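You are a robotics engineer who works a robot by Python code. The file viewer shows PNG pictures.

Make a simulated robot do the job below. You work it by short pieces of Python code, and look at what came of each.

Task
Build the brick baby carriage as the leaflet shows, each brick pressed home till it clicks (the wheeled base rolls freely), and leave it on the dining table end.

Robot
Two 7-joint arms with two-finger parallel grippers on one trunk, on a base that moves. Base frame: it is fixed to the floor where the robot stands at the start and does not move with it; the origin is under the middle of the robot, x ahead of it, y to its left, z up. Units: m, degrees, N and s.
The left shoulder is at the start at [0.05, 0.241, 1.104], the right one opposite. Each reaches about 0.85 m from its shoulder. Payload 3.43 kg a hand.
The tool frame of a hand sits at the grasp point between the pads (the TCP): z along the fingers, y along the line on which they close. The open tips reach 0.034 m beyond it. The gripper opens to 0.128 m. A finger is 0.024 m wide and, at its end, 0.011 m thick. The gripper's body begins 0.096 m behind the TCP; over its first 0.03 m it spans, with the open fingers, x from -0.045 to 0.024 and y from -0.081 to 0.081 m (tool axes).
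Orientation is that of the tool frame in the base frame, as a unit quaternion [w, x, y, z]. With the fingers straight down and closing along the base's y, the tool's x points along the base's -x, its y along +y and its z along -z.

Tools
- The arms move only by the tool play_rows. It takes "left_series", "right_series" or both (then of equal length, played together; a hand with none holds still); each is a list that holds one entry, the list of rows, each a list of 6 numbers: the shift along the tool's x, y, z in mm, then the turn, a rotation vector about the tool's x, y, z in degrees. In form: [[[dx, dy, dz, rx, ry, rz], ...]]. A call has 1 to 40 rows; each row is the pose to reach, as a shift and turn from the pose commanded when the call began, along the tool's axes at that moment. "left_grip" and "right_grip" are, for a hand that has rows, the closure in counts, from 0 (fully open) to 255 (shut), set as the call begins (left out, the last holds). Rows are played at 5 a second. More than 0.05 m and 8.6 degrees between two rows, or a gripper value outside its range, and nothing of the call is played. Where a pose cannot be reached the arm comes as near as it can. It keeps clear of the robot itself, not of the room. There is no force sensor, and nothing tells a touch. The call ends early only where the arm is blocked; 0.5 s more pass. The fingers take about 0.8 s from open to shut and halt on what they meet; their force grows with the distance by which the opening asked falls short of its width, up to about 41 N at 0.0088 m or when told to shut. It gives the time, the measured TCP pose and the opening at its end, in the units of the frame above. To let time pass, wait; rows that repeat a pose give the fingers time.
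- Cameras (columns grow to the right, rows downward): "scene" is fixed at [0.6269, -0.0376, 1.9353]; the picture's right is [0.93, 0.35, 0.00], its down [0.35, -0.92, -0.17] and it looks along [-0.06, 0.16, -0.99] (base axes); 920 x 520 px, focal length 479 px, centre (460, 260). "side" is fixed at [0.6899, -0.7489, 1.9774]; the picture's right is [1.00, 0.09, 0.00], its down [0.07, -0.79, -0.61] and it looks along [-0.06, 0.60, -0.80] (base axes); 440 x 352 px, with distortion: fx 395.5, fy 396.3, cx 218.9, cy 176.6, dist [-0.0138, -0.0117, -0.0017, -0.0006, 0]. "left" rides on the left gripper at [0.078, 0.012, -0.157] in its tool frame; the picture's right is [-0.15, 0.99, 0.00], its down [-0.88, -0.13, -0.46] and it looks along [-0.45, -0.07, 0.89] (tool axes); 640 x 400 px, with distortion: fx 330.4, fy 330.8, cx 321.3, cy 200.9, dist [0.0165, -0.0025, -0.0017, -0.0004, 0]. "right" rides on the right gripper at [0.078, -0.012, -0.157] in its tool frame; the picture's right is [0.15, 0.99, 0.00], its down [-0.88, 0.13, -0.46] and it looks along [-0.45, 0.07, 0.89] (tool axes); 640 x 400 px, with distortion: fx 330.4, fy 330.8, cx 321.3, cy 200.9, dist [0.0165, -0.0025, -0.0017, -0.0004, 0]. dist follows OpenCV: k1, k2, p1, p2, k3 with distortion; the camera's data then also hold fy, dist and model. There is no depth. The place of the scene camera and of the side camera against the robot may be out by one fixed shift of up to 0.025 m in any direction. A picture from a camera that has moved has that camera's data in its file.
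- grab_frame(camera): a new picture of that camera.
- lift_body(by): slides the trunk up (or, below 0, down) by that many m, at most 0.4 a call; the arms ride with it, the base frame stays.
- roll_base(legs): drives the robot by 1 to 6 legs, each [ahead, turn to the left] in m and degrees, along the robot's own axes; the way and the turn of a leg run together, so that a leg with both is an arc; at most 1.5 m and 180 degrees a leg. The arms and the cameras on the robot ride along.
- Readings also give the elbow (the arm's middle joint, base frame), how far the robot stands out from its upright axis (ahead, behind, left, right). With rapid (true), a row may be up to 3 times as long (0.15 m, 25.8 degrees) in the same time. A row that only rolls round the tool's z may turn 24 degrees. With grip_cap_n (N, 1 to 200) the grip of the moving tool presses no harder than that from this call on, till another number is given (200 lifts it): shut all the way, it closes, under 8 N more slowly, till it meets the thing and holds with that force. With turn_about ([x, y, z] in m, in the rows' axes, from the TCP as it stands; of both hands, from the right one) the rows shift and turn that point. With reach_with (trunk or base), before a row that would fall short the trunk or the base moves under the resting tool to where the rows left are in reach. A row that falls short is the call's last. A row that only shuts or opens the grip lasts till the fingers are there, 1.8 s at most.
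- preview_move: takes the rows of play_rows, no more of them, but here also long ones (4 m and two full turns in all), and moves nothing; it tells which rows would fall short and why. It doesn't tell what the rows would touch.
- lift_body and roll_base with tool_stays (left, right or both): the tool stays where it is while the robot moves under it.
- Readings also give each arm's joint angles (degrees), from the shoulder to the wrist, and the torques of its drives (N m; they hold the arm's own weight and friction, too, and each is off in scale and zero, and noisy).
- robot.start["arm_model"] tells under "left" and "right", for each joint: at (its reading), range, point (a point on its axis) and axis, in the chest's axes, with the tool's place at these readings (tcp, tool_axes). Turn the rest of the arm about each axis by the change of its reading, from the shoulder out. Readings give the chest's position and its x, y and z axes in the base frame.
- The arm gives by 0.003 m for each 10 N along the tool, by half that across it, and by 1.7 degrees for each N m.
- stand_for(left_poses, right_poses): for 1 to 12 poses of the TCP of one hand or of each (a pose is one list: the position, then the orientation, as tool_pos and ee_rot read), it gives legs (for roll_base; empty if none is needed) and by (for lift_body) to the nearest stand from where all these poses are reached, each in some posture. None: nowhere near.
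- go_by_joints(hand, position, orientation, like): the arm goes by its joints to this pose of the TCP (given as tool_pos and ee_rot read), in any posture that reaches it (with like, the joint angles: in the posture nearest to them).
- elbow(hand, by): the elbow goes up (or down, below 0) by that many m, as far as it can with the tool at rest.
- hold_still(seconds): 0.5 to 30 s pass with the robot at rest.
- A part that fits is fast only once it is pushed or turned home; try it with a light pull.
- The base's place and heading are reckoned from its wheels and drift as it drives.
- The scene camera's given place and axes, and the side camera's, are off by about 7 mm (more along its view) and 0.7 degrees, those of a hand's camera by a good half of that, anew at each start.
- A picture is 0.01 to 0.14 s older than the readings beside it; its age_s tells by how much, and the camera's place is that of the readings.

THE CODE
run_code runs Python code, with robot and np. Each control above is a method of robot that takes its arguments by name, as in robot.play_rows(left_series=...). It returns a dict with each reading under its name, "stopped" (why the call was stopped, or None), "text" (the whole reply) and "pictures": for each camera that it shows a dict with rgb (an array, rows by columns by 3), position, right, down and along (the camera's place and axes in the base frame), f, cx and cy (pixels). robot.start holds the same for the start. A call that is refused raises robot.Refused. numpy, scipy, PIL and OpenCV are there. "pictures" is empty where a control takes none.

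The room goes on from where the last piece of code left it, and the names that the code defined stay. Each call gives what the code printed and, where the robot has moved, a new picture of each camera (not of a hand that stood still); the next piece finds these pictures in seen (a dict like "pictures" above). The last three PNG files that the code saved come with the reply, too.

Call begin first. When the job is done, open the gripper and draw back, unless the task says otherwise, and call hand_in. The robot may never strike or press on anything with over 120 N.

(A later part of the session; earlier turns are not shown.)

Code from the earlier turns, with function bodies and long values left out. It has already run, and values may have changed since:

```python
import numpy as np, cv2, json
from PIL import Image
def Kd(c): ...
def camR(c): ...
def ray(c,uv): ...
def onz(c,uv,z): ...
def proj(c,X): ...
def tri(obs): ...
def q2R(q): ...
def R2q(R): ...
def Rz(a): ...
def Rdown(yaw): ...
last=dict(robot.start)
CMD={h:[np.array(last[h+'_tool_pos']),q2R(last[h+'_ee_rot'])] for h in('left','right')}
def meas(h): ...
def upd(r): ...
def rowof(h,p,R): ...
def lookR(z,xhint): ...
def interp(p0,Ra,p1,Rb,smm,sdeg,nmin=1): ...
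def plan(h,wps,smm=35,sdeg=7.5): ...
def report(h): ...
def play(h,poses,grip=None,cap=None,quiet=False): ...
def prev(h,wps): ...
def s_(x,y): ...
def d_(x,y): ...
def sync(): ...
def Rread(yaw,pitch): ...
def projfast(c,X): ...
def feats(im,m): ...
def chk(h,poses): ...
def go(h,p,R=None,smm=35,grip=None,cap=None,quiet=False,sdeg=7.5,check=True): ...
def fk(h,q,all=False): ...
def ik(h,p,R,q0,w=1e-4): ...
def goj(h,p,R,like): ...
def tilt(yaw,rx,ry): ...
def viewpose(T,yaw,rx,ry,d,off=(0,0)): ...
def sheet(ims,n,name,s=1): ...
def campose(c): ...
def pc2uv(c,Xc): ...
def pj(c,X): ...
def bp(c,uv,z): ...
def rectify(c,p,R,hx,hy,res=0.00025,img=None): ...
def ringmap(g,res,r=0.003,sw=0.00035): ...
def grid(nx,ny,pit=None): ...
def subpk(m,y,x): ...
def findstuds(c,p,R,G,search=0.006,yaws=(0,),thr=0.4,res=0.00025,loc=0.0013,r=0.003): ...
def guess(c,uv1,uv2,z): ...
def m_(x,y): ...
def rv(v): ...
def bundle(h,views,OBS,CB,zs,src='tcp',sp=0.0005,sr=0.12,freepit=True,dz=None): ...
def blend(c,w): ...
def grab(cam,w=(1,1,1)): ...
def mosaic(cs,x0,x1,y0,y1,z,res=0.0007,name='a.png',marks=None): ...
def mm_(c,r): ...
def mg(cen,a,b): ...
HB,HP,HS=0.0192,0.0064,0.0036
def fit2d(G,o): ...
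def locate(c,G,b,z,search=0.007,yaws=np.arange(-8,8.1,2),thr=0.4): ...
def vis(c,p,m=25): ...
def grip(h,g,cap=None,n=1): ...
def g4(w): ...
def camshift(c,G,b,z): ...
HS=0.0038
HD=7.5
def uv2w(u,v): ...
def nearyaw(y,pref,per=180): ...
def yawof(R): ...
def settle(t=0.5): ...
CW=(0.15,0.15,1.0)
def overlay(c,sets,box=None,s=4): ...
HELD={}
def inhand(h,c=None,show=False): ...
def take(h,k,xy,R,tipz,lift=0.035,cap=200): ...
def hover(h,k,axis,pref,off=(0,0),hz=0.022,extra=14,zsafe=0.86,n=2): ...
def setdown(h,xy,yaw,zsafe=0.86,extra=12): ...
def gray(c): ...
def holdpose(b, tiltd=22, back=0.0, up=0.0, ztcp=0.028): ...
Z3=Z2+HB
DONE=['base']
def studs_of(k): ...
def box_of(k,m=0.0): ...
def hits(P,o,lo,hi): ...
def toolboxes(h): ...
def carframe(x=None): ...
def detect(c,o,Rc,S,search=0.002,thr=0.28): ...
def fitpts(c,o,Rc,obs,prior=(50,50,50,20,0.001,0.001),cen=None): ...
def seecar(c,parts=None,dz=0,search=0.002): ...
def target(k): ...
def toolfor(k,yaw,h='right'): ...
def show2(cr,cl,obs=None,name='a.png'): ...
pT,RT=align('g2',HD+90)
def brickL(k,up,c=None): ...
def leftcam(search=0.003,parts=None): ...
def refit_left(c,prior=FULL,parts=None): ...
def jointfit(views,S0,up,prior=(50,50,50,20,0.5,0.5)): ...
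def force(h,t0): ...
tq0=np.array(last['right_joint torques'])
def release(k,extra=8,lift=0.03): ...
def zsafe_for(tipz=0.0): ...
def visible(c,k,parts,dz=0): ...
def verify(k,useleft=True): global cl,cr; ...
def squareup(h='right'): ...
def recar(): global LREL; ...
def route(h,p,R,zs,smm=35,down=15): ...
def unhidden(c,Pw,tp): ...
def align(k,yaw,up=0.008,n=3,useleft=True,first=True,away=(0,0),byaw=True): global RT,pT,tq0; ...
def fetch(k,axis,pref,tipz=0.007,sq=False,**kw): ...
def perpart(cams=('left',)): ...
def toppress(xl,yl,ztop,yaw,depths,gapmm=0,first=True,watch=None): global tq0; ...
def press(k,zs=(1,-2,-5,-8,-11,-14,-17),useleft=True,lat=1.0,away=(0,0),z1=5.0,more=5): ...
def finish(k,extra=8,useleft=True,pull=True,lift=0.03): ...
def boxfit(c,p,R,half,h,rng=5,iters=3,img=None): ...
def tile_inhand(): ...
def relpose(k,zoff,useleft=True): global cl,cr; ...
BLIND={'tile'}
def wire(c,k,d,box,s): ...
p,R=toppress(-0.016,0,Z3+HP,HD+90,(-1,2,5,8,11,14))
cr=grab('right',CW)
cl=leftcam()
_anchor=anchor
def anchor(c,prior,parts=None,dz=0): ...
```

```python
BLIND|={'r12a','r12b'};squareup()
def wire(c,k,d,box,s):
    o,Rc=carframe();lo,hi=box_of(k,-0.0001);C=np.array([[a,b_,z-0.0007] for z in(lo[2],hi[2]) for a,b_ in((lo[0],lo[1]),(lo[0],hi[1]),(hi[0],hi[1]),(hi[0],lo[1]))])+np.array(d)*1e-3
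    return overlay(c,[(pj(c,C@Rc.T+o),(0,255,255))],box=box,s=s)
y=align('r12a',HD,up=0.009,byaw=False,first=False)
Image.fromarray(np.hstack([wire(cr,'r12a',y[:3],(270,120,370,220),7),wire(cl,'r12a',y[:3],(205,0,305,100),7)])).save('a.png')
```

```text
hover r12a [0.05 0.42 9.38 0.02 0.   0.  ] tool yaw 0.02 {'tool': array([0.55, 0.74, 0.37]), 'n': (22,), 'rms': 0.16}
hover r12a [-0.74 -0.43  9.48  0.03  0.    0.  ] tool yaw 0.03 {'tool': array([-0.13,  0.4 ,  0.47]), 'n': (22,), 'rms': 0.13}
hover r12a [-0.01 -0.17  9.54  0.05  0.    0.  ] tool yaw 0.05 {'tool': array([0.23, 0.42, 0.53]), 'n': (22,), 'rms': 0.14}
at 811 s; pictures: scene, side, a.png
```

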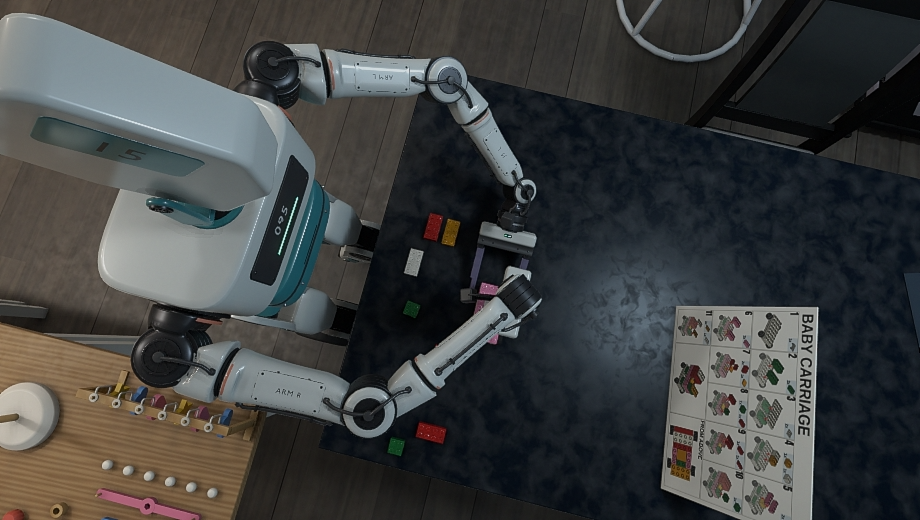

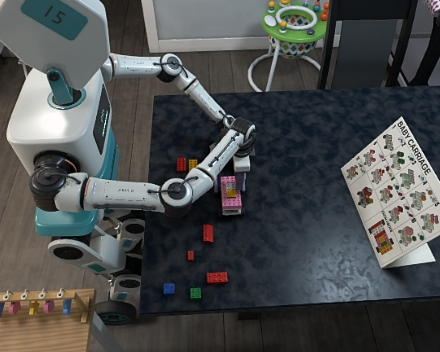

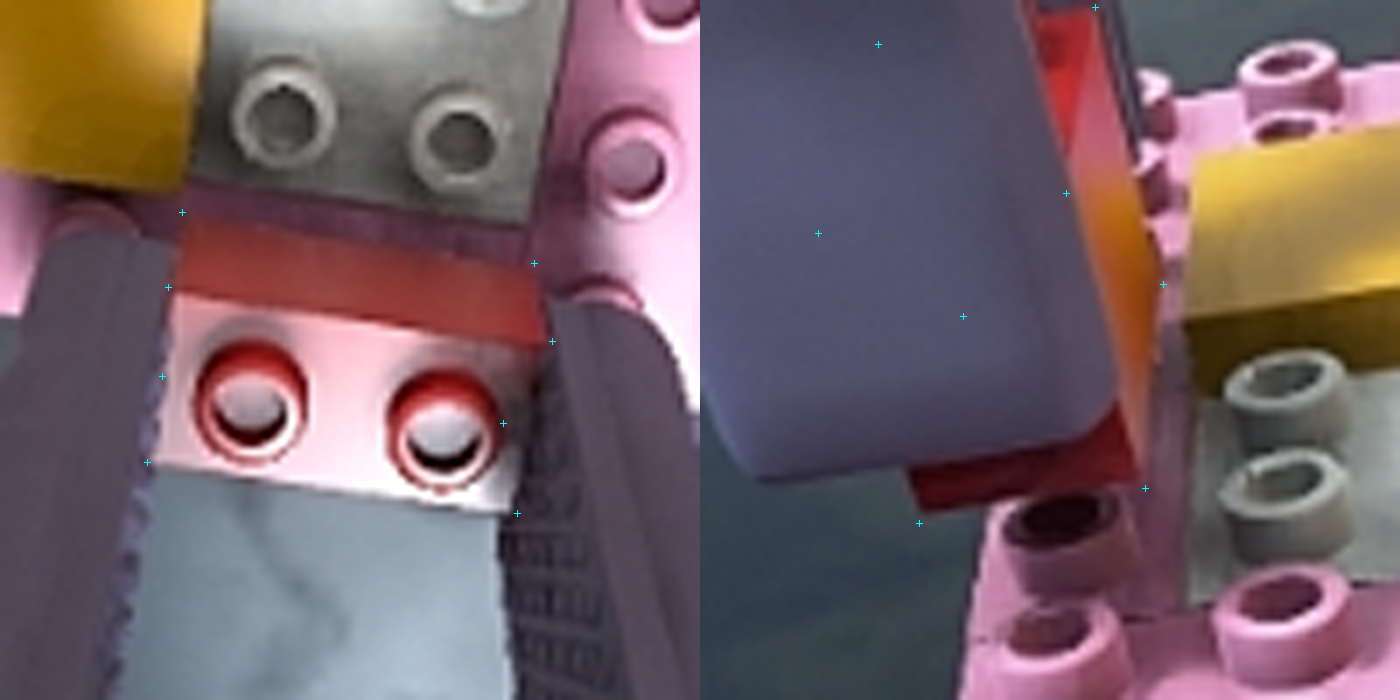

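```python
if press('r12a',away=(0.3,-0.3),zs=(1,-2,-5,-8,-11),more=5):
    finish('r12a',lift=0.06);perpart();Image.open('a.png').save('b.png')
    fetch('r12b',0,HD,off=(0,-0.004),tipz=0.008,sq=True)
    y=align('r12b',HD,up=0.009,byaw=False)
    Image.fromarray(np.hstack([wire(cr,'r12b',y[:3],(270,120,370,220),7),wire(cl,'r12b',y[:3],(305,0,405,100),7)])).save('a.png')
```

```text
z 5.0 [ 0.12 -0.25  5.15  0.05  0.    0.  ] [0.06 0.55 0.13] (23,) 0.19 F [ 0.3  0.5 -0.1]
 z 1 [-0.2  -0.15  3.14  0.04  0.    0.  ] [0.04 0.39 2.13] (22,) 0.09 F [ 0.1 -1.6  4. ]
 z -2 [-0.2  -0.13  0.33  0.05  0.    0.  ] [0.04 0.4  2.32] (22,) 0.14 F [-0.8 -1.1  4.4]
 z -7 [-0.09  0.04  0.11  0.06  0.    0.  ] [0.19 0.56 7.1 ] (22,) 0.12 F [-0.7 -1.8 12.7]
 pull [-0.15  0.05  0.23  0.05  0.    0.  ] [ 0.12  0.59 -0.98] (22,) [ 0.2 -0.2  0.9]
verify r12a [-0.06 -0.17 -0.03 -0.3  -0.   -0.16] [2, 2] 0.27 [(26, array([-0.08, -0.47,  0.22, -0.17])), (19, array([-0.15,  0.09, -0.07, -0.04]))]
left w22 4 4 y,z [ 0.13 -0.06] 0.15
left p14b 4 4 y,z [ 0.08 -0.03] 0.15
left pA 8 8 y,z [0.05 0.  ] 0.12
left pB 5 3 y,z [0.14 0.05] 0.04
left r12a 2 2 y,z [-0.02 -0.05] 0.06
r12b found [  0.5354  -0.1747 -82.8208] 2 / 2 0.03 1.004 moved [ 1.26 -0.23  0.66]
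r12b found [  0.5357  -0.1753 -82.6944] 2 / 2 0.04 1.006 moved [ 0.27 -0.64  0.13]
held r12b gap 0.0303 0.0303 tool xyz mm [-3.36  0.22 19.  ] exp [-4.  0. 19.] yaw -89.65 2 0.03 scale 1.0043
hover r12b [0.57 0.81 8.89 0.26 0.   0.  ] tool yaw 0.26 {'tool': array([ 0.53,  0.79, -0.11]), 'n': (11,), 'rms': 0.18}
hover r12b [-0.12  0.71  8.99 -0.16  0.    0.  ] tool yaw -0.16 {'tool': array([ 0.45,  1.5 , -0.  ]), 'n': (11,), 'rms': 0.13}
hover r12b [ 0.13 -0.4   8.96 -0.19  0.    0.  ] tool yaw -0.19 {'tool': array([ 0.65,  0.75, -0.04]), 'n': (11,), 'rms': 0.13}
at 841 s; pictures: scene, right, side, b.png, a.png
```

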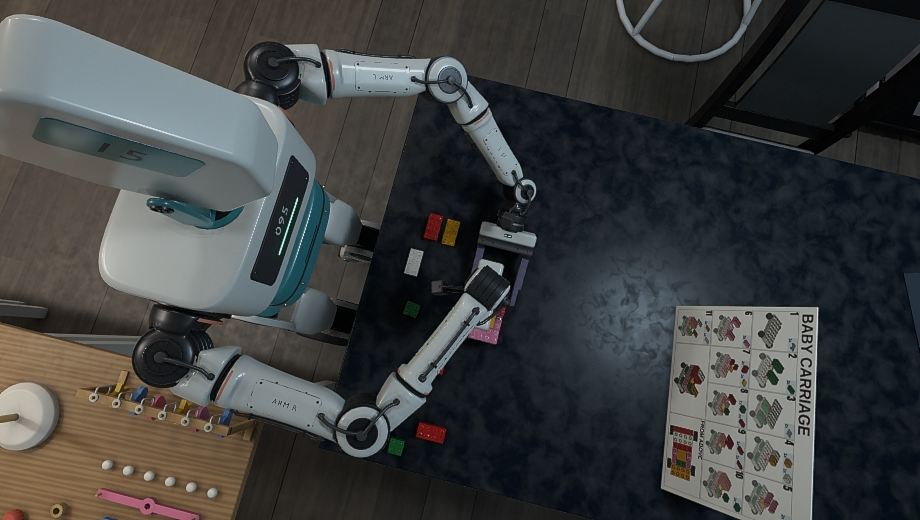

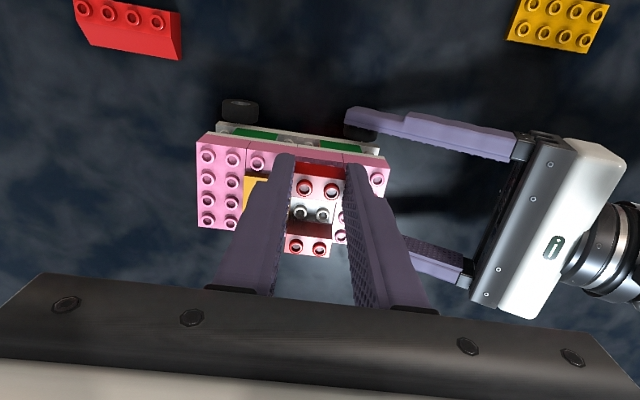

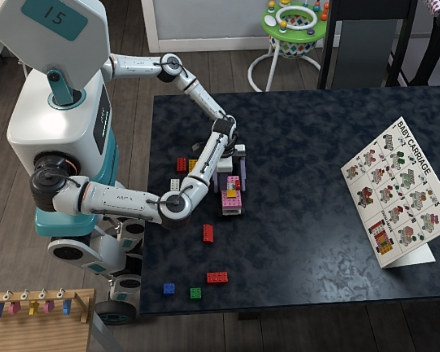

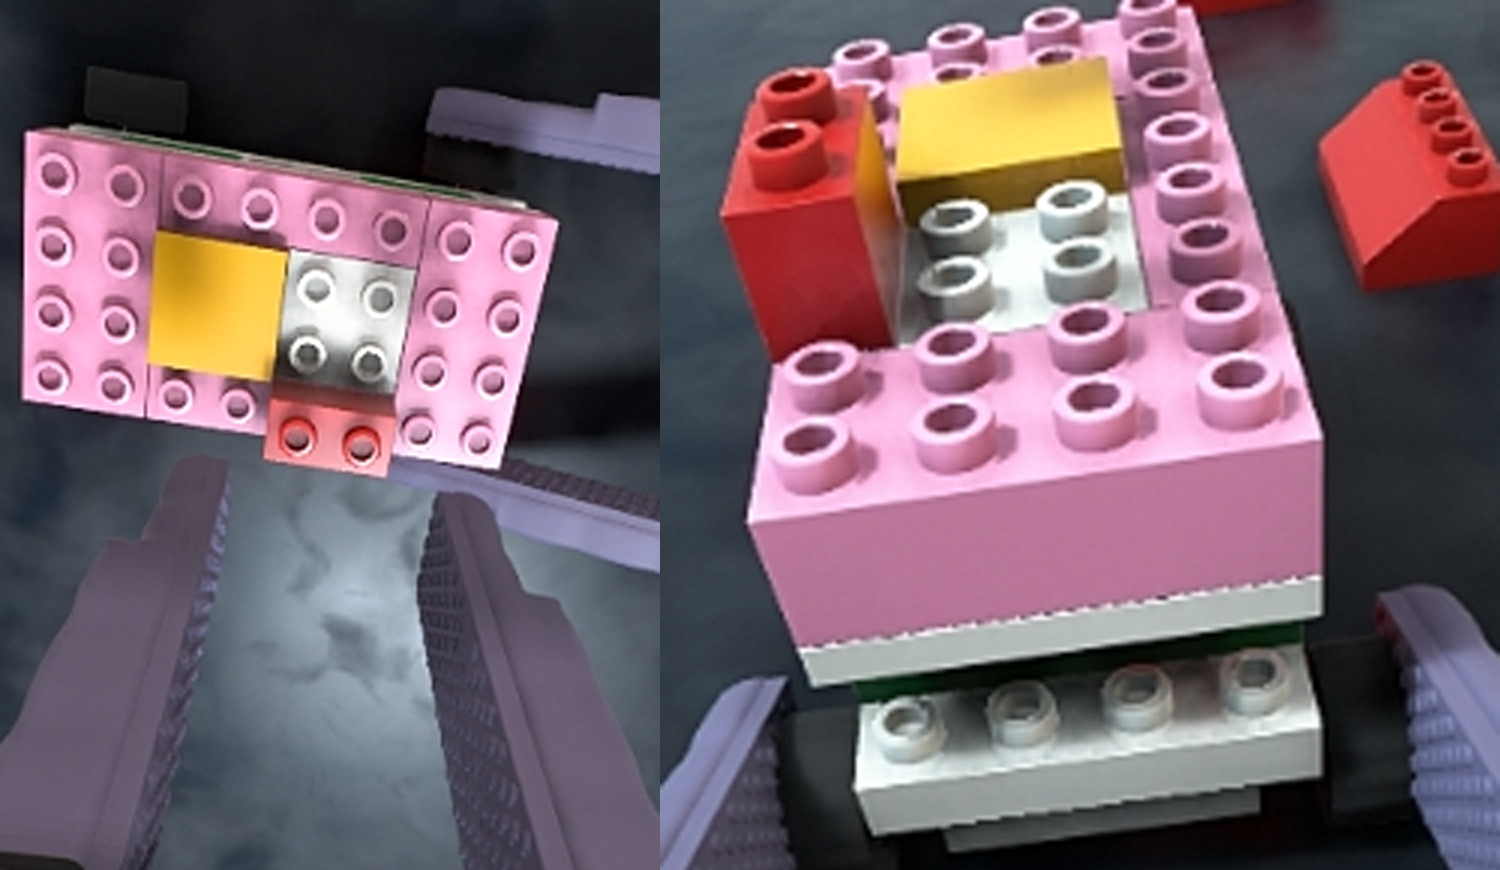

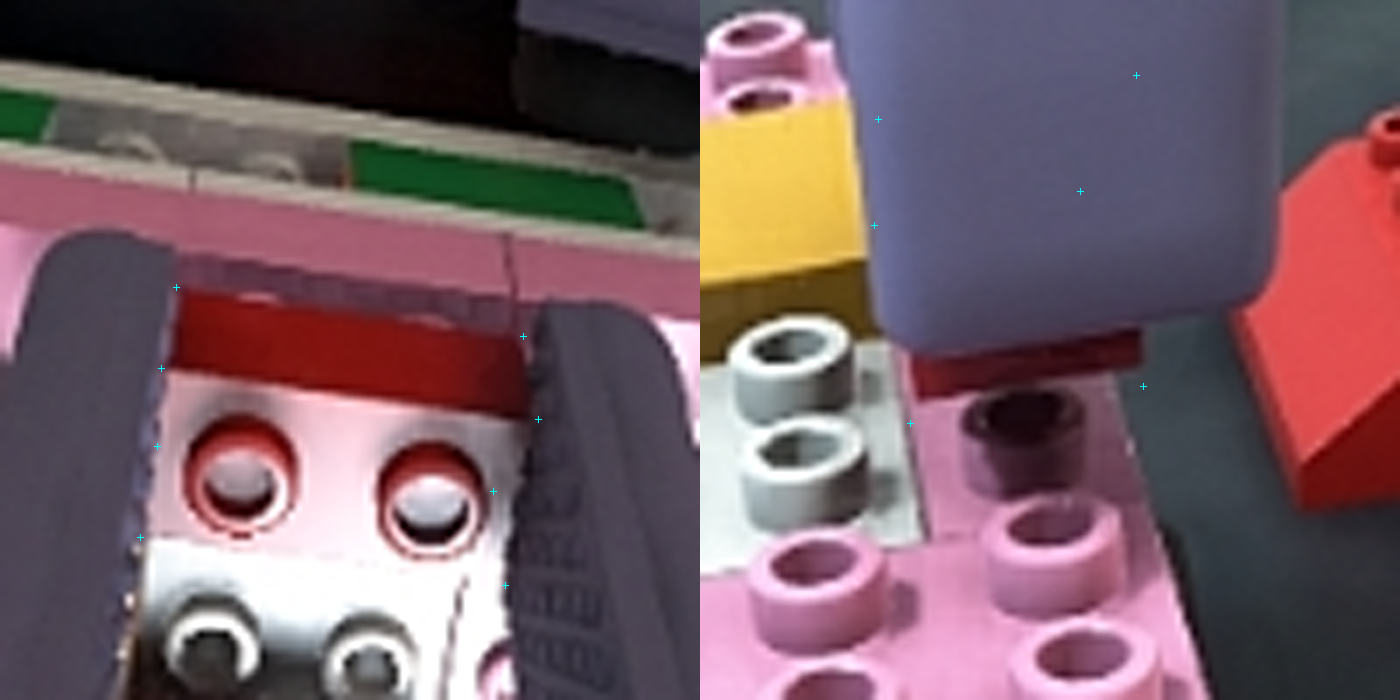

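```python
if press('r12b',away=(0.3,0.3),zs=(1,-2,-5,-8,-11),more=6):
    finish('r12b',lift=0.06);perpart()
```

```text
z 5.0 [ 0.1  -0.41  5.04 -0.17  0.    0.  ] [0.35 0.31 0.05] (11,) 0.15 F [ 0.  -0.8  0.7]
 z 1 [ 0.13 -0.49  2.04 -0.19  0.    0.  ] [0.72 0.54 1.04] (11,) 0.2 F [-0.  -0.9  4.1]
 z -2 [ 0.12 -0.39  1.18 -0.17  0.    0.  ] [0.65 0.62 3.18] (11,) 0.17 F [-0.8 -0.5  6. ]
 z -5 [ 0.15 -0.36 -0.72 -0.16  0.    0.  ] [0.7  0.66 4.28] (11,) 0.14 F [-0.6 -2.   8.8]
 z -11 [ 0.15 -0.35 -0.73 -0.14  0.    0.  ] [ 0.68  0.68 10.27] (11,) 0.15 F [-2.2 -2.3 20.3]
 pull [ 0.15 -0.37 -0.73 -0.16  0.    0.  ] [ 0.71  0.67 -1.93] (11,) [ 0.3  0.4 -1.3]
verify r12b [ 0.14 -0.15 -0.03  0.06  0.   -0.  ] [2, 1] 0.1 [(17, array([-0.38, -0.88,  0.6 ,  0.21])), (16, array([-0.16,  0.05, -0.09, -0.03]))]
left w22 4 4 y,z [ 0.04 -0.06] 0.18
left pA 8 8 y,z [0.04 0.  ] 0.13
left pB 4 2 y,z [0.11 0.02] 0.05
left r12a 2 2 y,z [-0.01 -0.04] 0.06
at 854 s; pictures: scene, right, side, a.png
```

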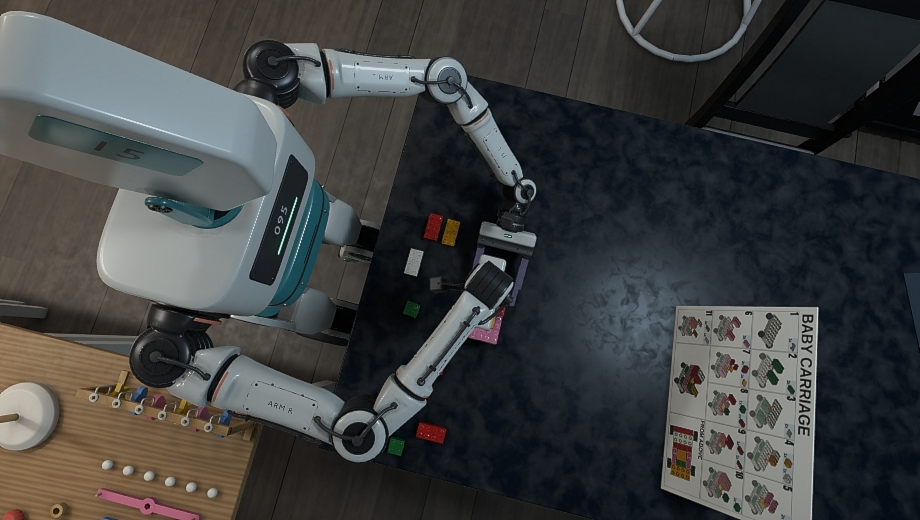

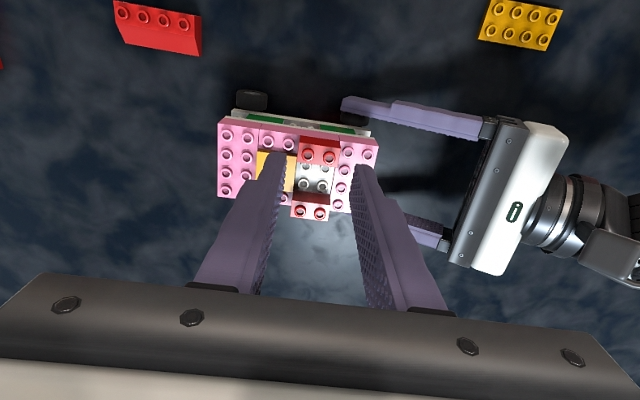

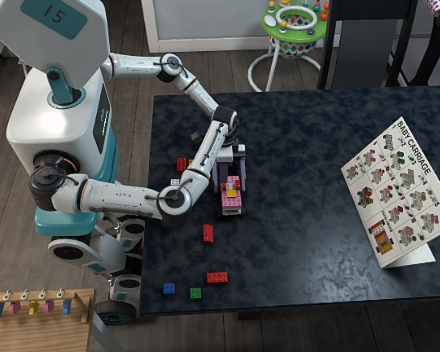

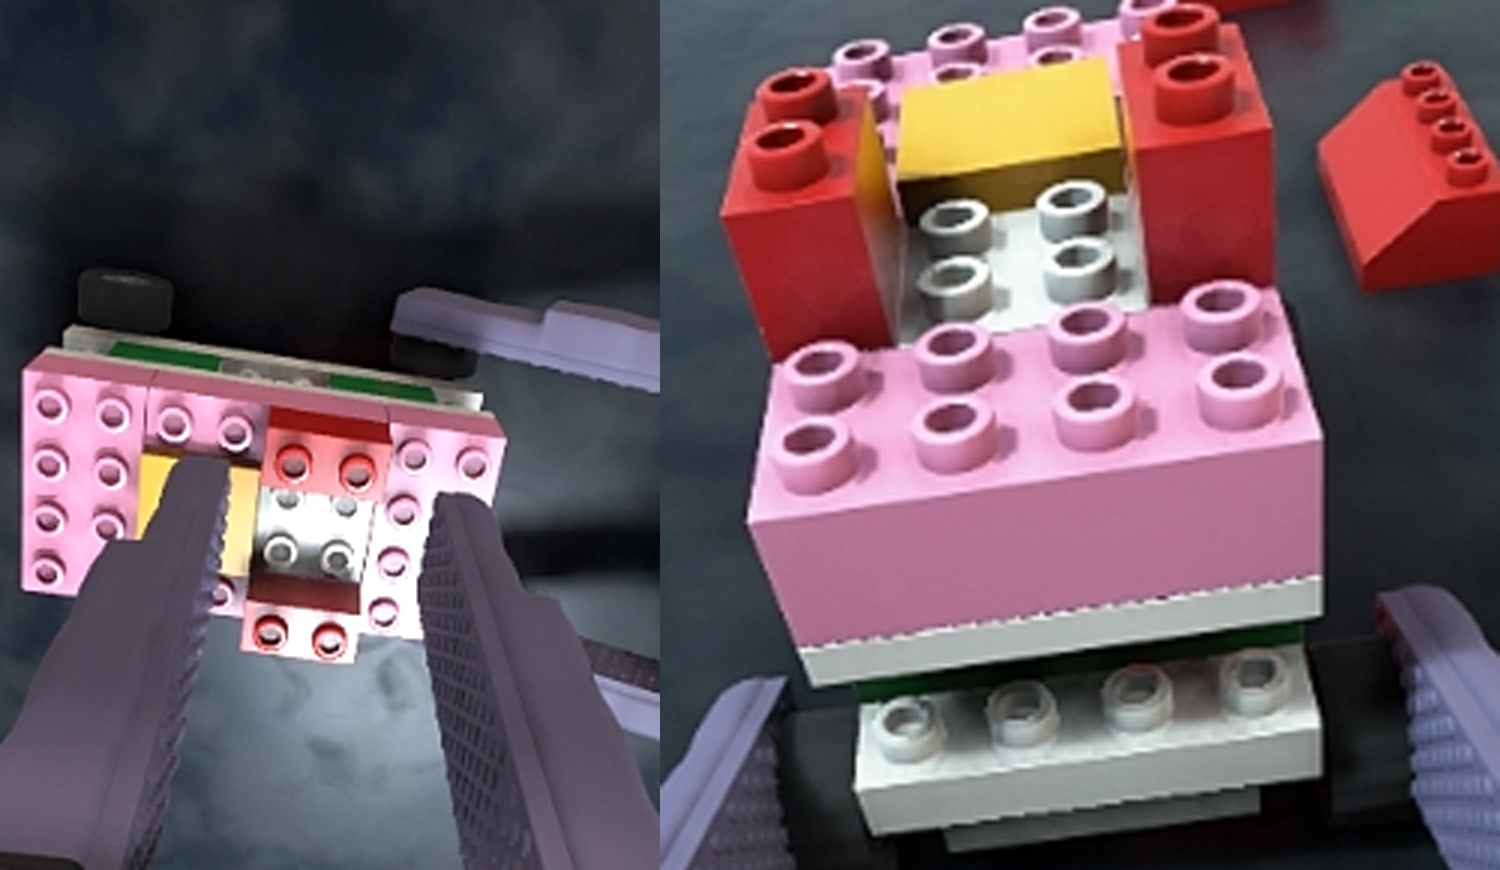

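```python
go('right',np.r_[uv2w(0.52,-0.07),0.94],Rdown(HD+90),quiet=True,grip=g4(80));recar()
fetch('g22a',0,0)
align('g22a',HD+90,up=0.009,away=(-1,0))
if press('g22a',away=(-0.5,0),more=6): finish('g22a',lift=0.05)
```

```text
car [-0.69 -0.4   0.02 -0.16 -0.07  0.06] 0.11 26
left fit [-0.37  0.05 -0.17 -0.04  0.02  0.04] 0.15 17
g22a found [ 0.4786 -0.0012 90.0924] 4 / 4 0.07 1.005 moved [ 0.29 -0.54 -0.37]
g22a found [ 0.4785 -0.0008 90.4115] 4 / 4 0.09 1.006 moved [-0.12  0.34  0.32]
held g22a gap 0.0303 0.0303 tool xyz mm [ 0.07  0.13 18.  ] exp [ 0.  0. 18.] yaw 90.06 4 0.11 scale 1.0038
hover g22a [-0.96 -0.8   9.07  0.07 -0.05 -0.03] tool yaw 0.15 {'tool': array([-0.77, -0.71, -0.01]), 'n': (4, 4, 0), 'rms': 0.3, 'L': array([-0.  , -0.02, -0.02])}
hover g22a [ 0.12  0.73  9.07 -0.27 -0.04 -0.03] tool yaw -0.18 {'tool': array([-0.66,  0.01,  0.03]), 'n': (4, 4, 0), 'rms': 0.3, 'L': array([-0.01, -0.01, -0.02])}
hover g22a [ 0.44 -0.56  9.07 -0.13 -0.05 -0.03] tool yaw -0.07 {'tool': array([-0.28, -0.91,  0.01]), 'n': (4, 4, 0), 'rms': 0.31, 'L': array([-0.02, -0.02, -0.02])}
 z 5.0 [-0.03  0.28  5.07 -0.31 -0.04 -0.02] [-0.11 -0.26  0.03] (4, 4, 0) 0.34 F [-0.5 -0.3  0.3]
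 z 1 [-0.95 -0.17  4.97 -0.15 -0.02 -0.02] [-1.52 -0.72  3.93] (4, 4, 0) 0.33 F [-0.6 -0.4  4.9]
at 878 s; pictures: scene, right, side, a.png
```

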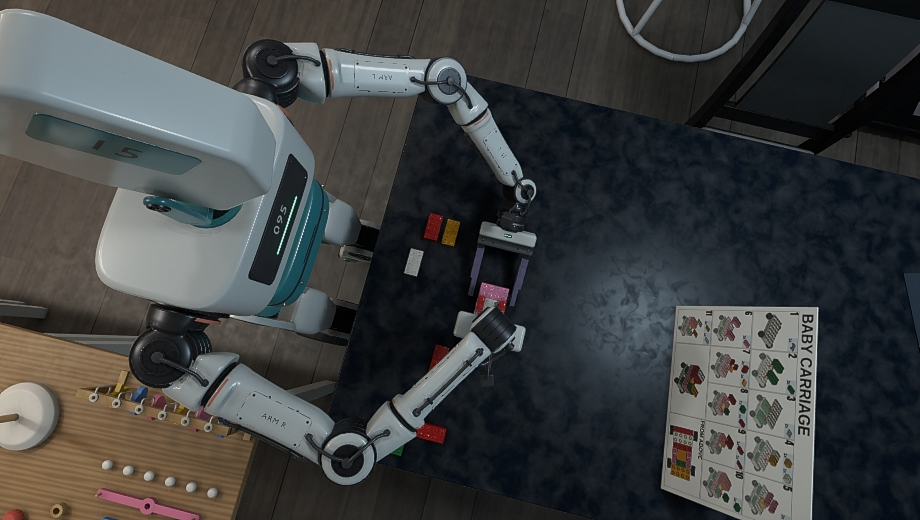

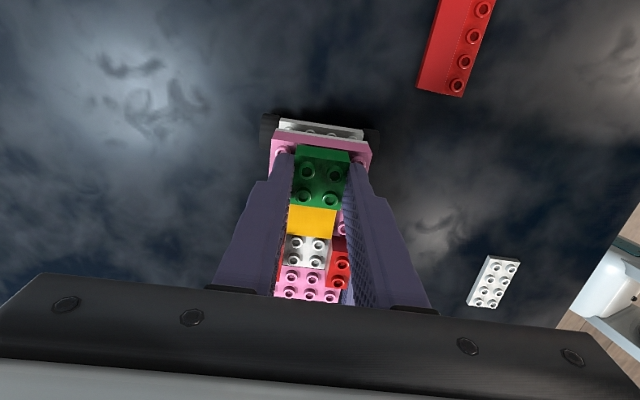

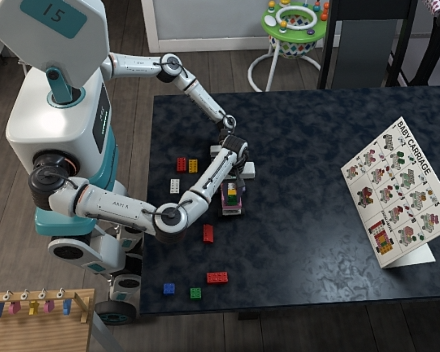

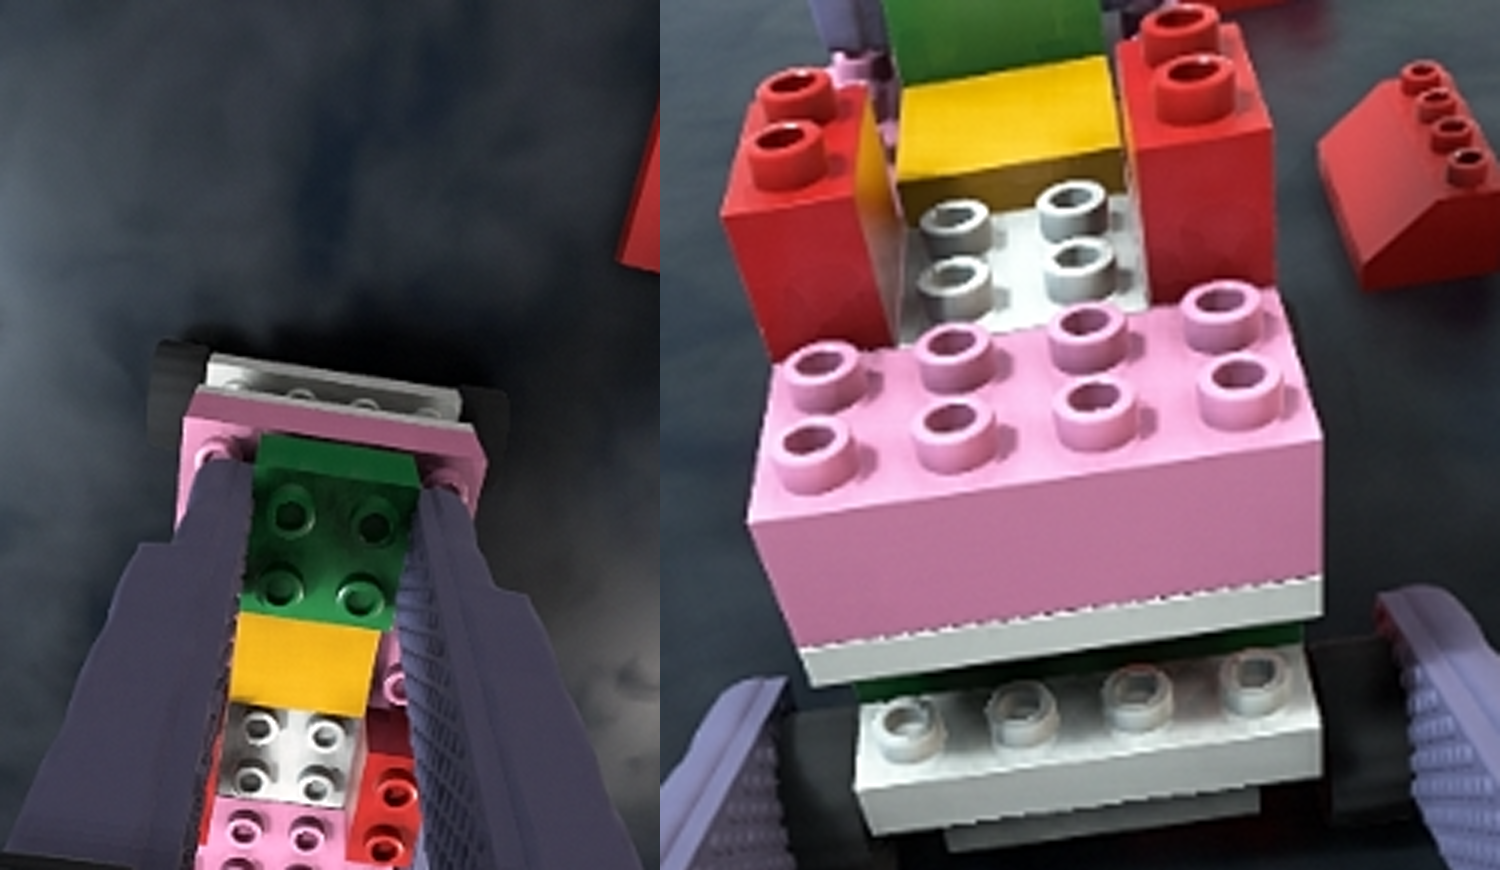

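```python
def toolboxes(h):
    g=last[h+'_finger_gap']/2;bx=[(np.array([-0.012,g,-0.1]),np.array([0.012,g+0.016,0.034])),(np.array([-0.012,-g-0.016,-0.1]),np.array([0.012,-g,0.034])),(np.array([-0.046,-0.085,-0.12]),np.array([0.025,0.085,-0.096]))]
    if h in HELD:
        H_=HELD[h];e=np.abs(H_['G']@H_['R'].T).max(0)+0.0085
        if H_['k']=='slope': bx.append((H_['p']-[e[0]+0.016,e[1],0],H_['p']+[e[0],e[1],HS+H_['hh']]))
        else: bx.append((H_['p']-[e[0],e[1],-0.002],H_['p']+[e[0],e[1],HS+H_['hh']]))
    return bx
def anchor(c,prior,parts=None,dz=0):
    if c['hand']=='right': prior=(prior[0],prior[1],0.12 if abs(c['tp'][2]-CMD['right'][0][2])<1e-6 else 0.25)+tuple(prior[3:])
    return _anchor(c,prior,parts,dz)
y,inf=relpose('g22a',0.001);print(np.round(y,2),inf)
for z in(-2,-5,-8,-12):
    go('right',pT+[0,0,z*1e-3],RT,quiet=True,check=False,smm=4.3);settle()
    y,inf=relpose('g22a',z*1e-3);F=force('right',tq0);print(z,np.round(y,2),inf,np.round(F,1),last['right_tool_pos'][2]-pT[2])
show2(cr,cl)
```

```text
[ 0.15 -0.07  3.29 -0.12 -0.03 -0.03] {'tool': array([-0.41, -0.61,  2.13]), 'n': (8, 4, 0), 'rms': 0.33, 'L': array([ 0.02, -0.02, -0.03])}
-2 [ 0.2   0.03  2.91 -0.17 -0.03 -0.01] {'tool': array([-0.36, -0.48,  4.83]), 'n': (8, 4, 0), 'rms': 0.33, 'L': array([ 0.04, -0.03, -0.01])} [-1.9 -1.9 10.3] 0.0023999999999999577
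-5 [-0.32 -0.21  0.76 -0.13 -0.03 -0.01] {'tool': array([-0.88, -0.76,  5.7 ]), 'n': (8, 4, 0), 'rms': 0.32, 'L': array([ 0.03, -0.03, -0.02])} [-1.7 -2.2 10.2] 0.00039999999999995595
-8 [-0.25 -0.21  0.67 -0.1  -0.03 -0.02] {'tool': array([-0.81, -0.78,  8.61]), 'n': (8, 4, 0), 'rms': 0.34, 'L': array([ 0.07, -0.03,  0.  ])} [-2.5 -3.  14.7] 0.00029999999999996696
-12 [-0.22 -0.18  0.63 -0.18 -0.04 -0.02] {'tool': array([-0.8 , -0.75, 12.57]), 'n': (8, 4, 0), 'rms': 0.32, 'L': array([ 0.07, -0.03,  0.  ])} [-4.  -4.2 22.6] 9.999999999998899e-05
at 882 s; pictures: scene, right, side, a.png
```

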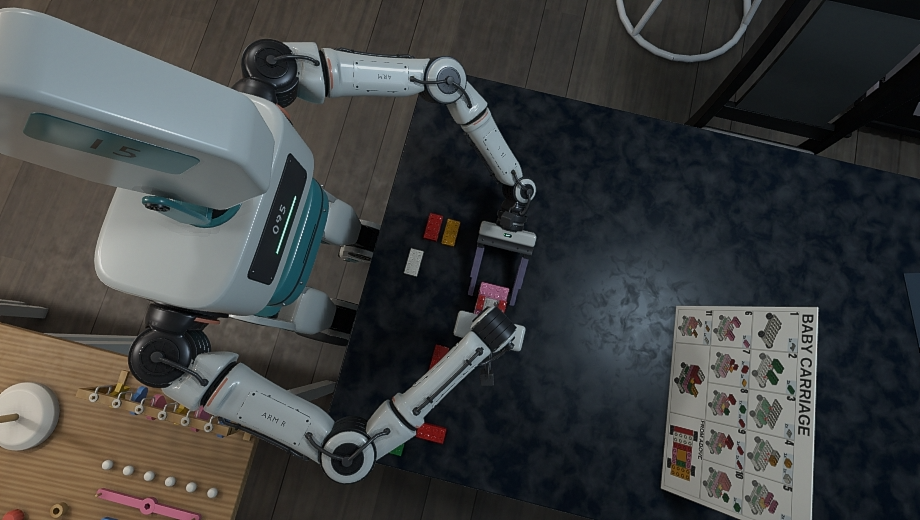

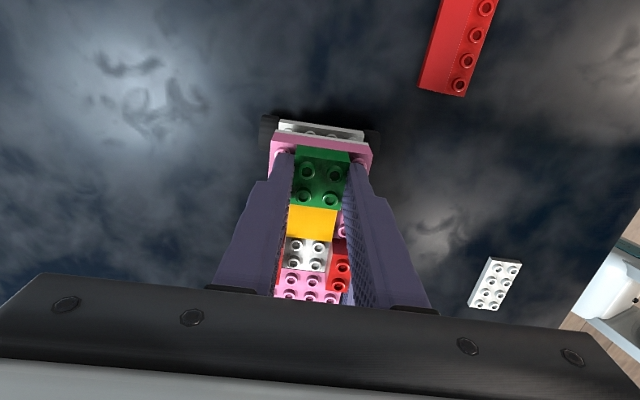

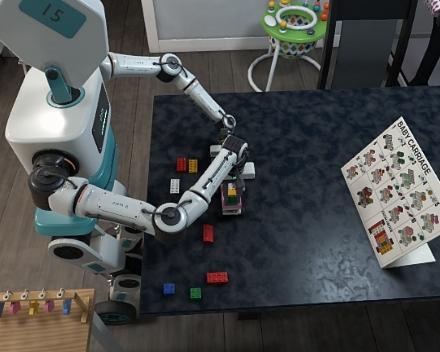

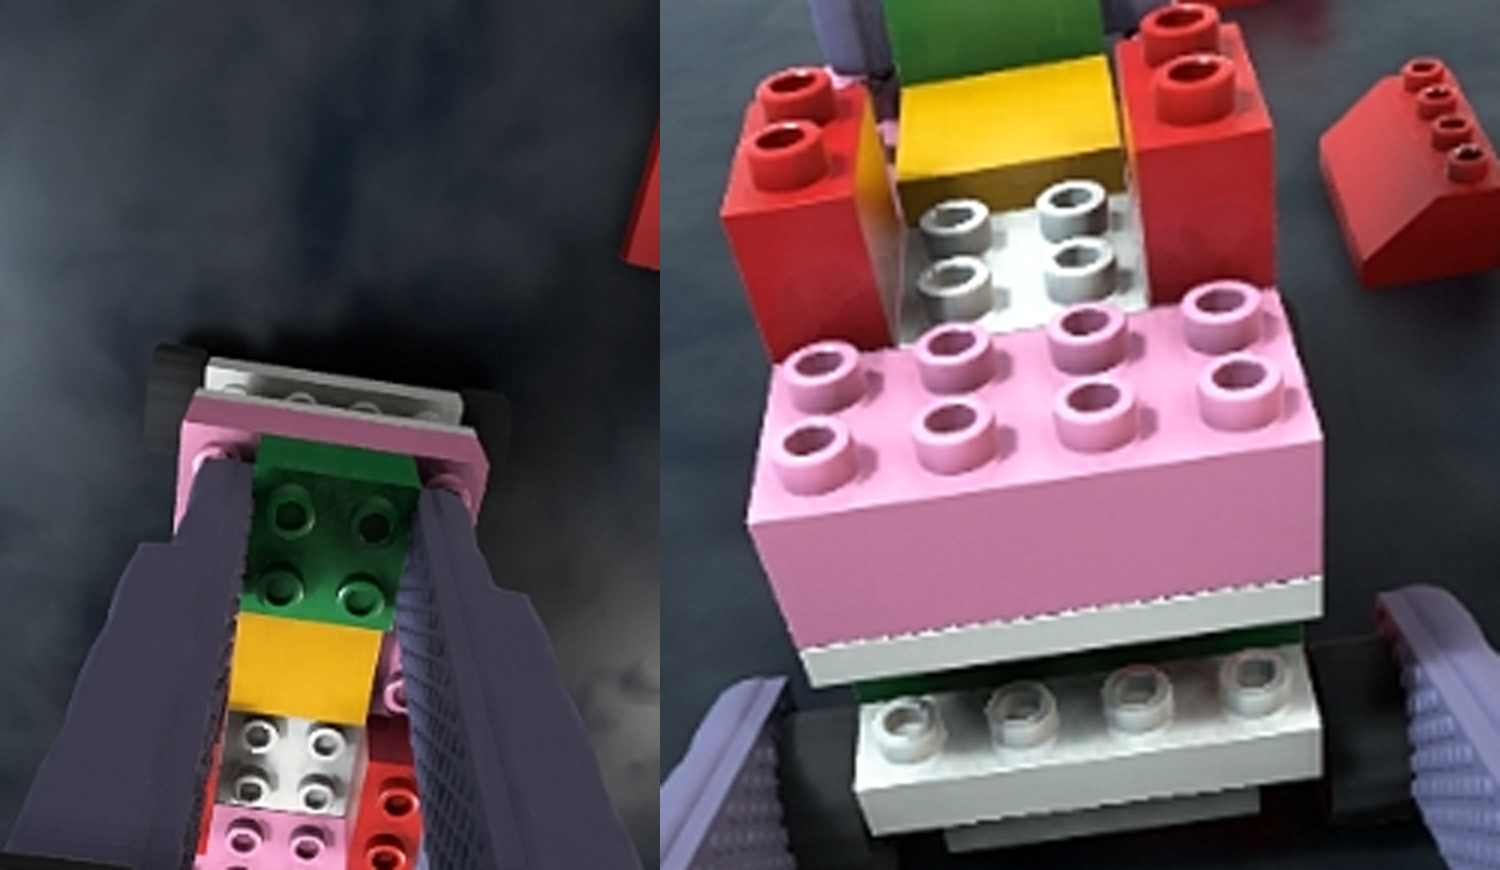

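```python
def views2(zs=None):
    zs=zs or zsafe_for()+0.005;o,Rc=carframe();V=[]
    for xl,yl,yw in((-0.04,0,HD+90),(0.03,0,HD+90),(0,0.02,HD+20)):
        ps=route('right',np.r_[(o+Rc@[xl,yl,0])[:2],zs],Rdown(yw),zs);chk('right',ps);play('right',ps,grip=g4(120),quiet=True);settle();V.append(grab('right',CW))
        V[-1]['vis']={m:visible(V[-1],m,DONE) for m in DONE}
    return V
def verify2(ks,V=None):
    V=V or views2();o,Rc=carframe();OB=[{m:detect(c,o,Rc,c['vis'][m],0.003) for m in DONE} for c in V]
    for c,ob in zip(V,OB):
        obs=sum([ob[m] for m in DONE if m not in ks],[]);x,e=fitpts(c,o,Rc,obs,prior=(50,50,0.5,20,.15,.15))
        Rm=rv(np.radians([x[4],x[5],x[3]]));pl=Rc.T@(c['tp']-o);Rl=Rc.T@c['tR'];c['tp'],c['tR']=o+Rc@Rm.T@(pl-x[:3]*1e-3),Rc@Rm.T@Rl;print(' view',len(obs),np.round(x,2),round(e,2))
    for m in DONE:
        vs_=[(c,ob[m]) for c,ob in zip(V,OB)]
        if sum(len(b)>0 for a,b in vs_)>=2:
            y,e=jointfit(vs_,studs_of(m),0,prior=(50,50,50,20,0.2,0.2));print('*' if m in ks else ' ',m,np.round(y[:4],2),[len(b) for a,b in vs_],round(e,2))
    return V
finish('g22a',lift=0.05)
V=verify2(['g22a'])
recar()
fetch('r1',0,HD)
align('r1',HD+90,up=0.009,away=(2,0))
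```

```text
pull [-0.53 -0.24  1.22  0.02 -0.04 -0.02] [-1.1  -0.78 -0.12] (8, 4, 0) [ 0.5 -1.  -2.2]
verify g22a [-0.32 -0.06  1.17 -0.24 -0.14  0.06] [4, 0] 0.08 [(17, array([-0.2 ,  0.08,  0.07,  0.12])), (16, array([-0.01,  0.  , -0.02,  0.  ]))]
 view 22 [-0.14 -0.16  0.09 -0.09 -0.01  0.14] 0.14
 view 22 [-0.23  0.16 -0.21 -0.07  0.02  0.11] 0.2
 view 18 [-0.21  0.73  0.2   0.07  0.12  0.09] 0.23
  w22 [ 0.04  0.03 -0.15  0.02] [4, 4, 2] 0.18
  p14a [-0.05 -0.1   0.24 -0.2 ] [2, 2, 2] 0.08
  p14b [ 0.   -0.03 -0.17 -0.14] [2, 2, 2] 0.06
  pA [ 0.02  0.02 -0.08  0.05] [6, 6, 6] 0.07
  pB [ 0.06  0.06  0.12 -0.13] [4, 4, 2] 0.27
  r12a [-0.2  -0.02  0.48 -0.21] [2, 2, 2] 0.14
  r12b [-0.06 -0.02  0.14 -0.15] [2, 2, 2] 0.08
* g22a [ 0.07  0.01  0.14 -0.21] [4, 4, 4] 0.11
car [-0.26  0.8  -0.12  0.02  0.17  0.13] 0.23 21
left fit [-0.03 -0.01 -0.02  0.   -0.01  0.01] 0.17 16
r1 found [  0.4494   0.2051 -82.3835] 8 / 8 0.07 1.001 moved [ 0.12 -0.85 -0.08]
r1 found [  0.4488   0.2053 -82.4623] 8 / 8 0.06 0.999 moved [-0.57  0.24 -0.08]
held r1 gap 0.0623 0.0623 tool xyz mm [-0.05  0.08 18.  ] exp [ 0.  0. 18.] yaw -90.32 8 0.06 scale 0.9997
hover r1 [-0.67 -0.    8.92 -0.12 -0.26  0.21] tool yaw -0.28 {'tool': array([-0.68,  0.05,  0.18]), 'n': (14, 8, 8), 'rms': 0.28, 'L': None}
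hover r1 [ 0.07  0.14  8.7  -0.14 -0.28  0.16] tool yaw -0.28 {'tool': array([-0.63,  0.16,  0.02]), 'n': (14, 8, 8), 'rms': 0.31, 'L': None}
at 913 s; pictures: scene, right, side, a.png
```

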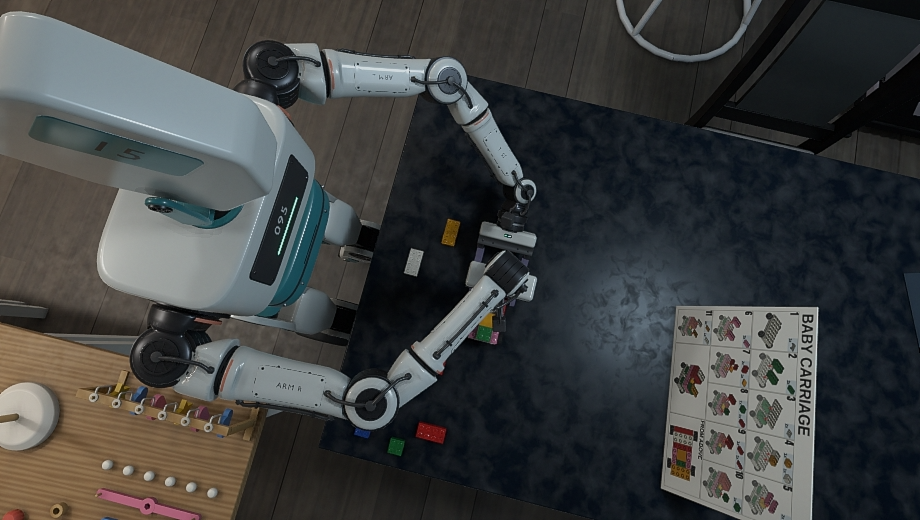

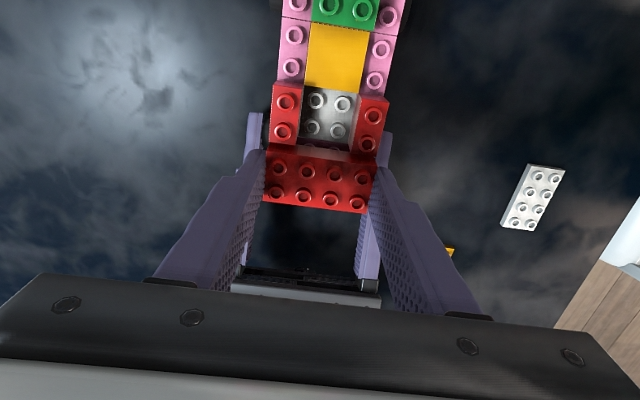

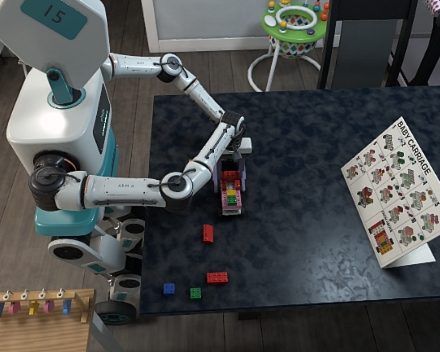

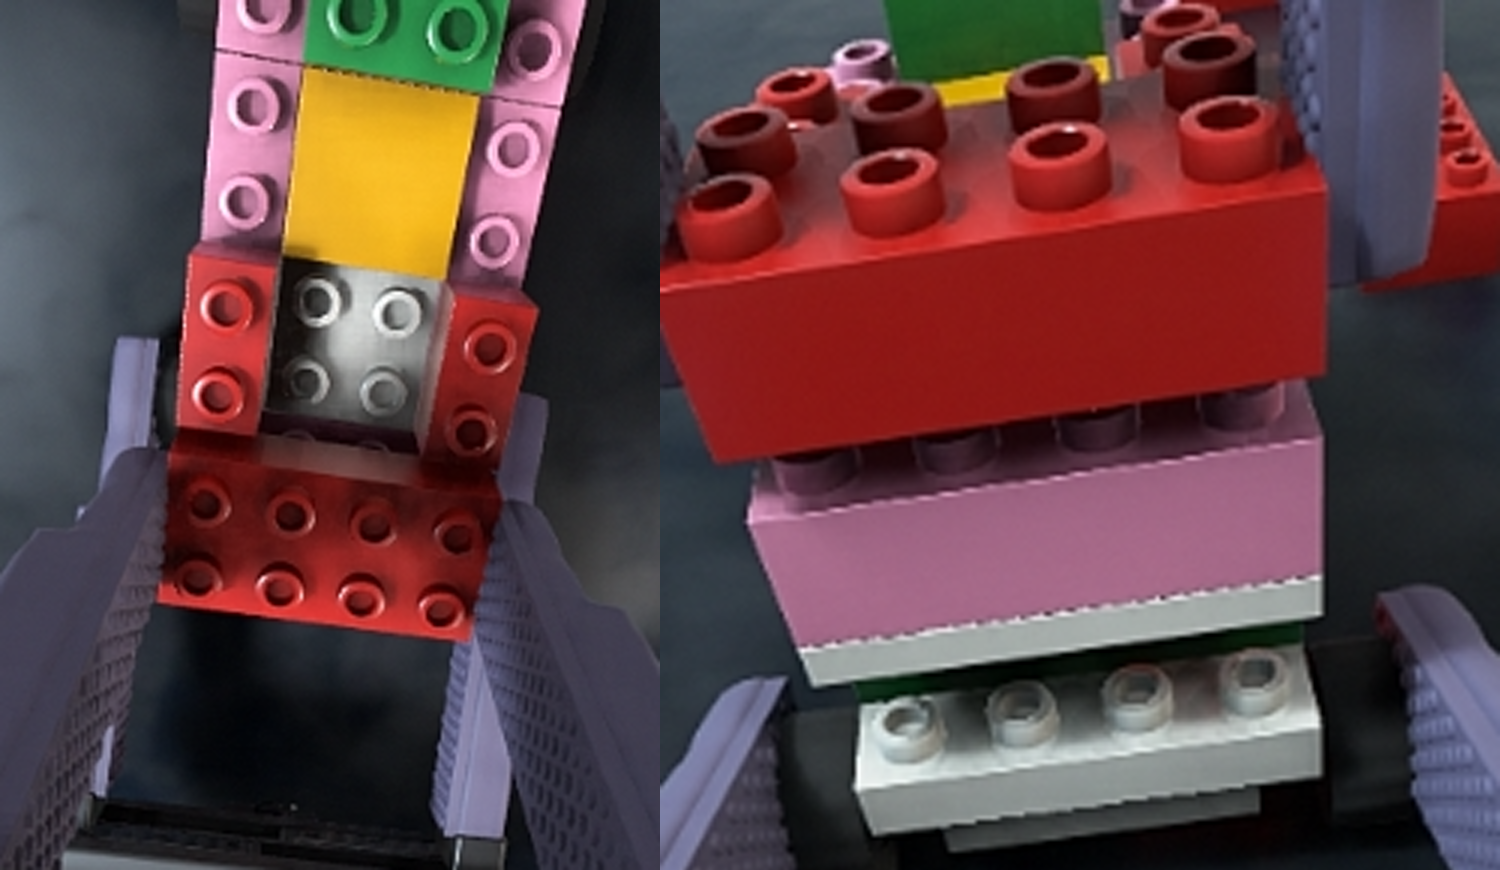

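```python
if press('r1',away=(0.5,0),zs=(1,-3,-7,-10,-13,-16),more=5):
    finish('r1',lift=0.05);perpart()
```

```text
z 5.0 [ 0.64 -0.21  4.52 -0.2  -0.26  0.22] [-0.69 -0.17  0.11] (14, 8, 8) 0.34 F [ 0.8 -0.4 -0.7]
 z 1 [-0.02  0.27  3.37 -0.15 -0.28  0.39] [-0.65  0.36  2.59] (15, 8, 8) 0.28 F [-0.2 -1.6  5.4]
 z -3 [-0.06  0.27  3.08 -0.11 -0.25  0.4 ] [-0.71  0.41  6.26] (15, 8, 8) 0.34 F [-1.3 -2.5 13.9]
 z -7 [-0.21  0.28  2.79 -0.15 -0.31 -0.01] [-1.01  0.39 10.  ] (15, 8, 8) 0.27 F [-2.1 -3.  19.3]
 z -10 [-0.11  0.23  0.16 -0.14 -0.25 -0.01] [-1.03  0.34 10.58] (15, 8, 8) 0.27 F [-2.4 -3.8 20.6]
 z -15 [ 0.05  0.17 -0.03 -0.16 -0.16  0.39] [-0.72  0.24 15.38] (15, 8, 8) 0.28 F [-3.  -5.1 28.9]
 pull [ 0.07  0.19  0.06 -0.17 -0.14  0.27] [-0.73  0.23 -0.66] (15, 8, 8) [ 1.  -0.1 -3. ]
verify r1 [-0.06  0.12  0.   -0.13 -0.1   0.3 ] [8, 8] 0.17 [(16, array([ 0.16, -0.29, -0.11,  0.17])), (4, array([ 0.06, -0.04,  0.04, -0.04]))]
left r12a 2 2 y,z [-0.09  0.03] 0.08
left r1 8 8 y,z [0.06 0.02] 0.21
at 928 s; pictures: scene, right, side, a.png
```

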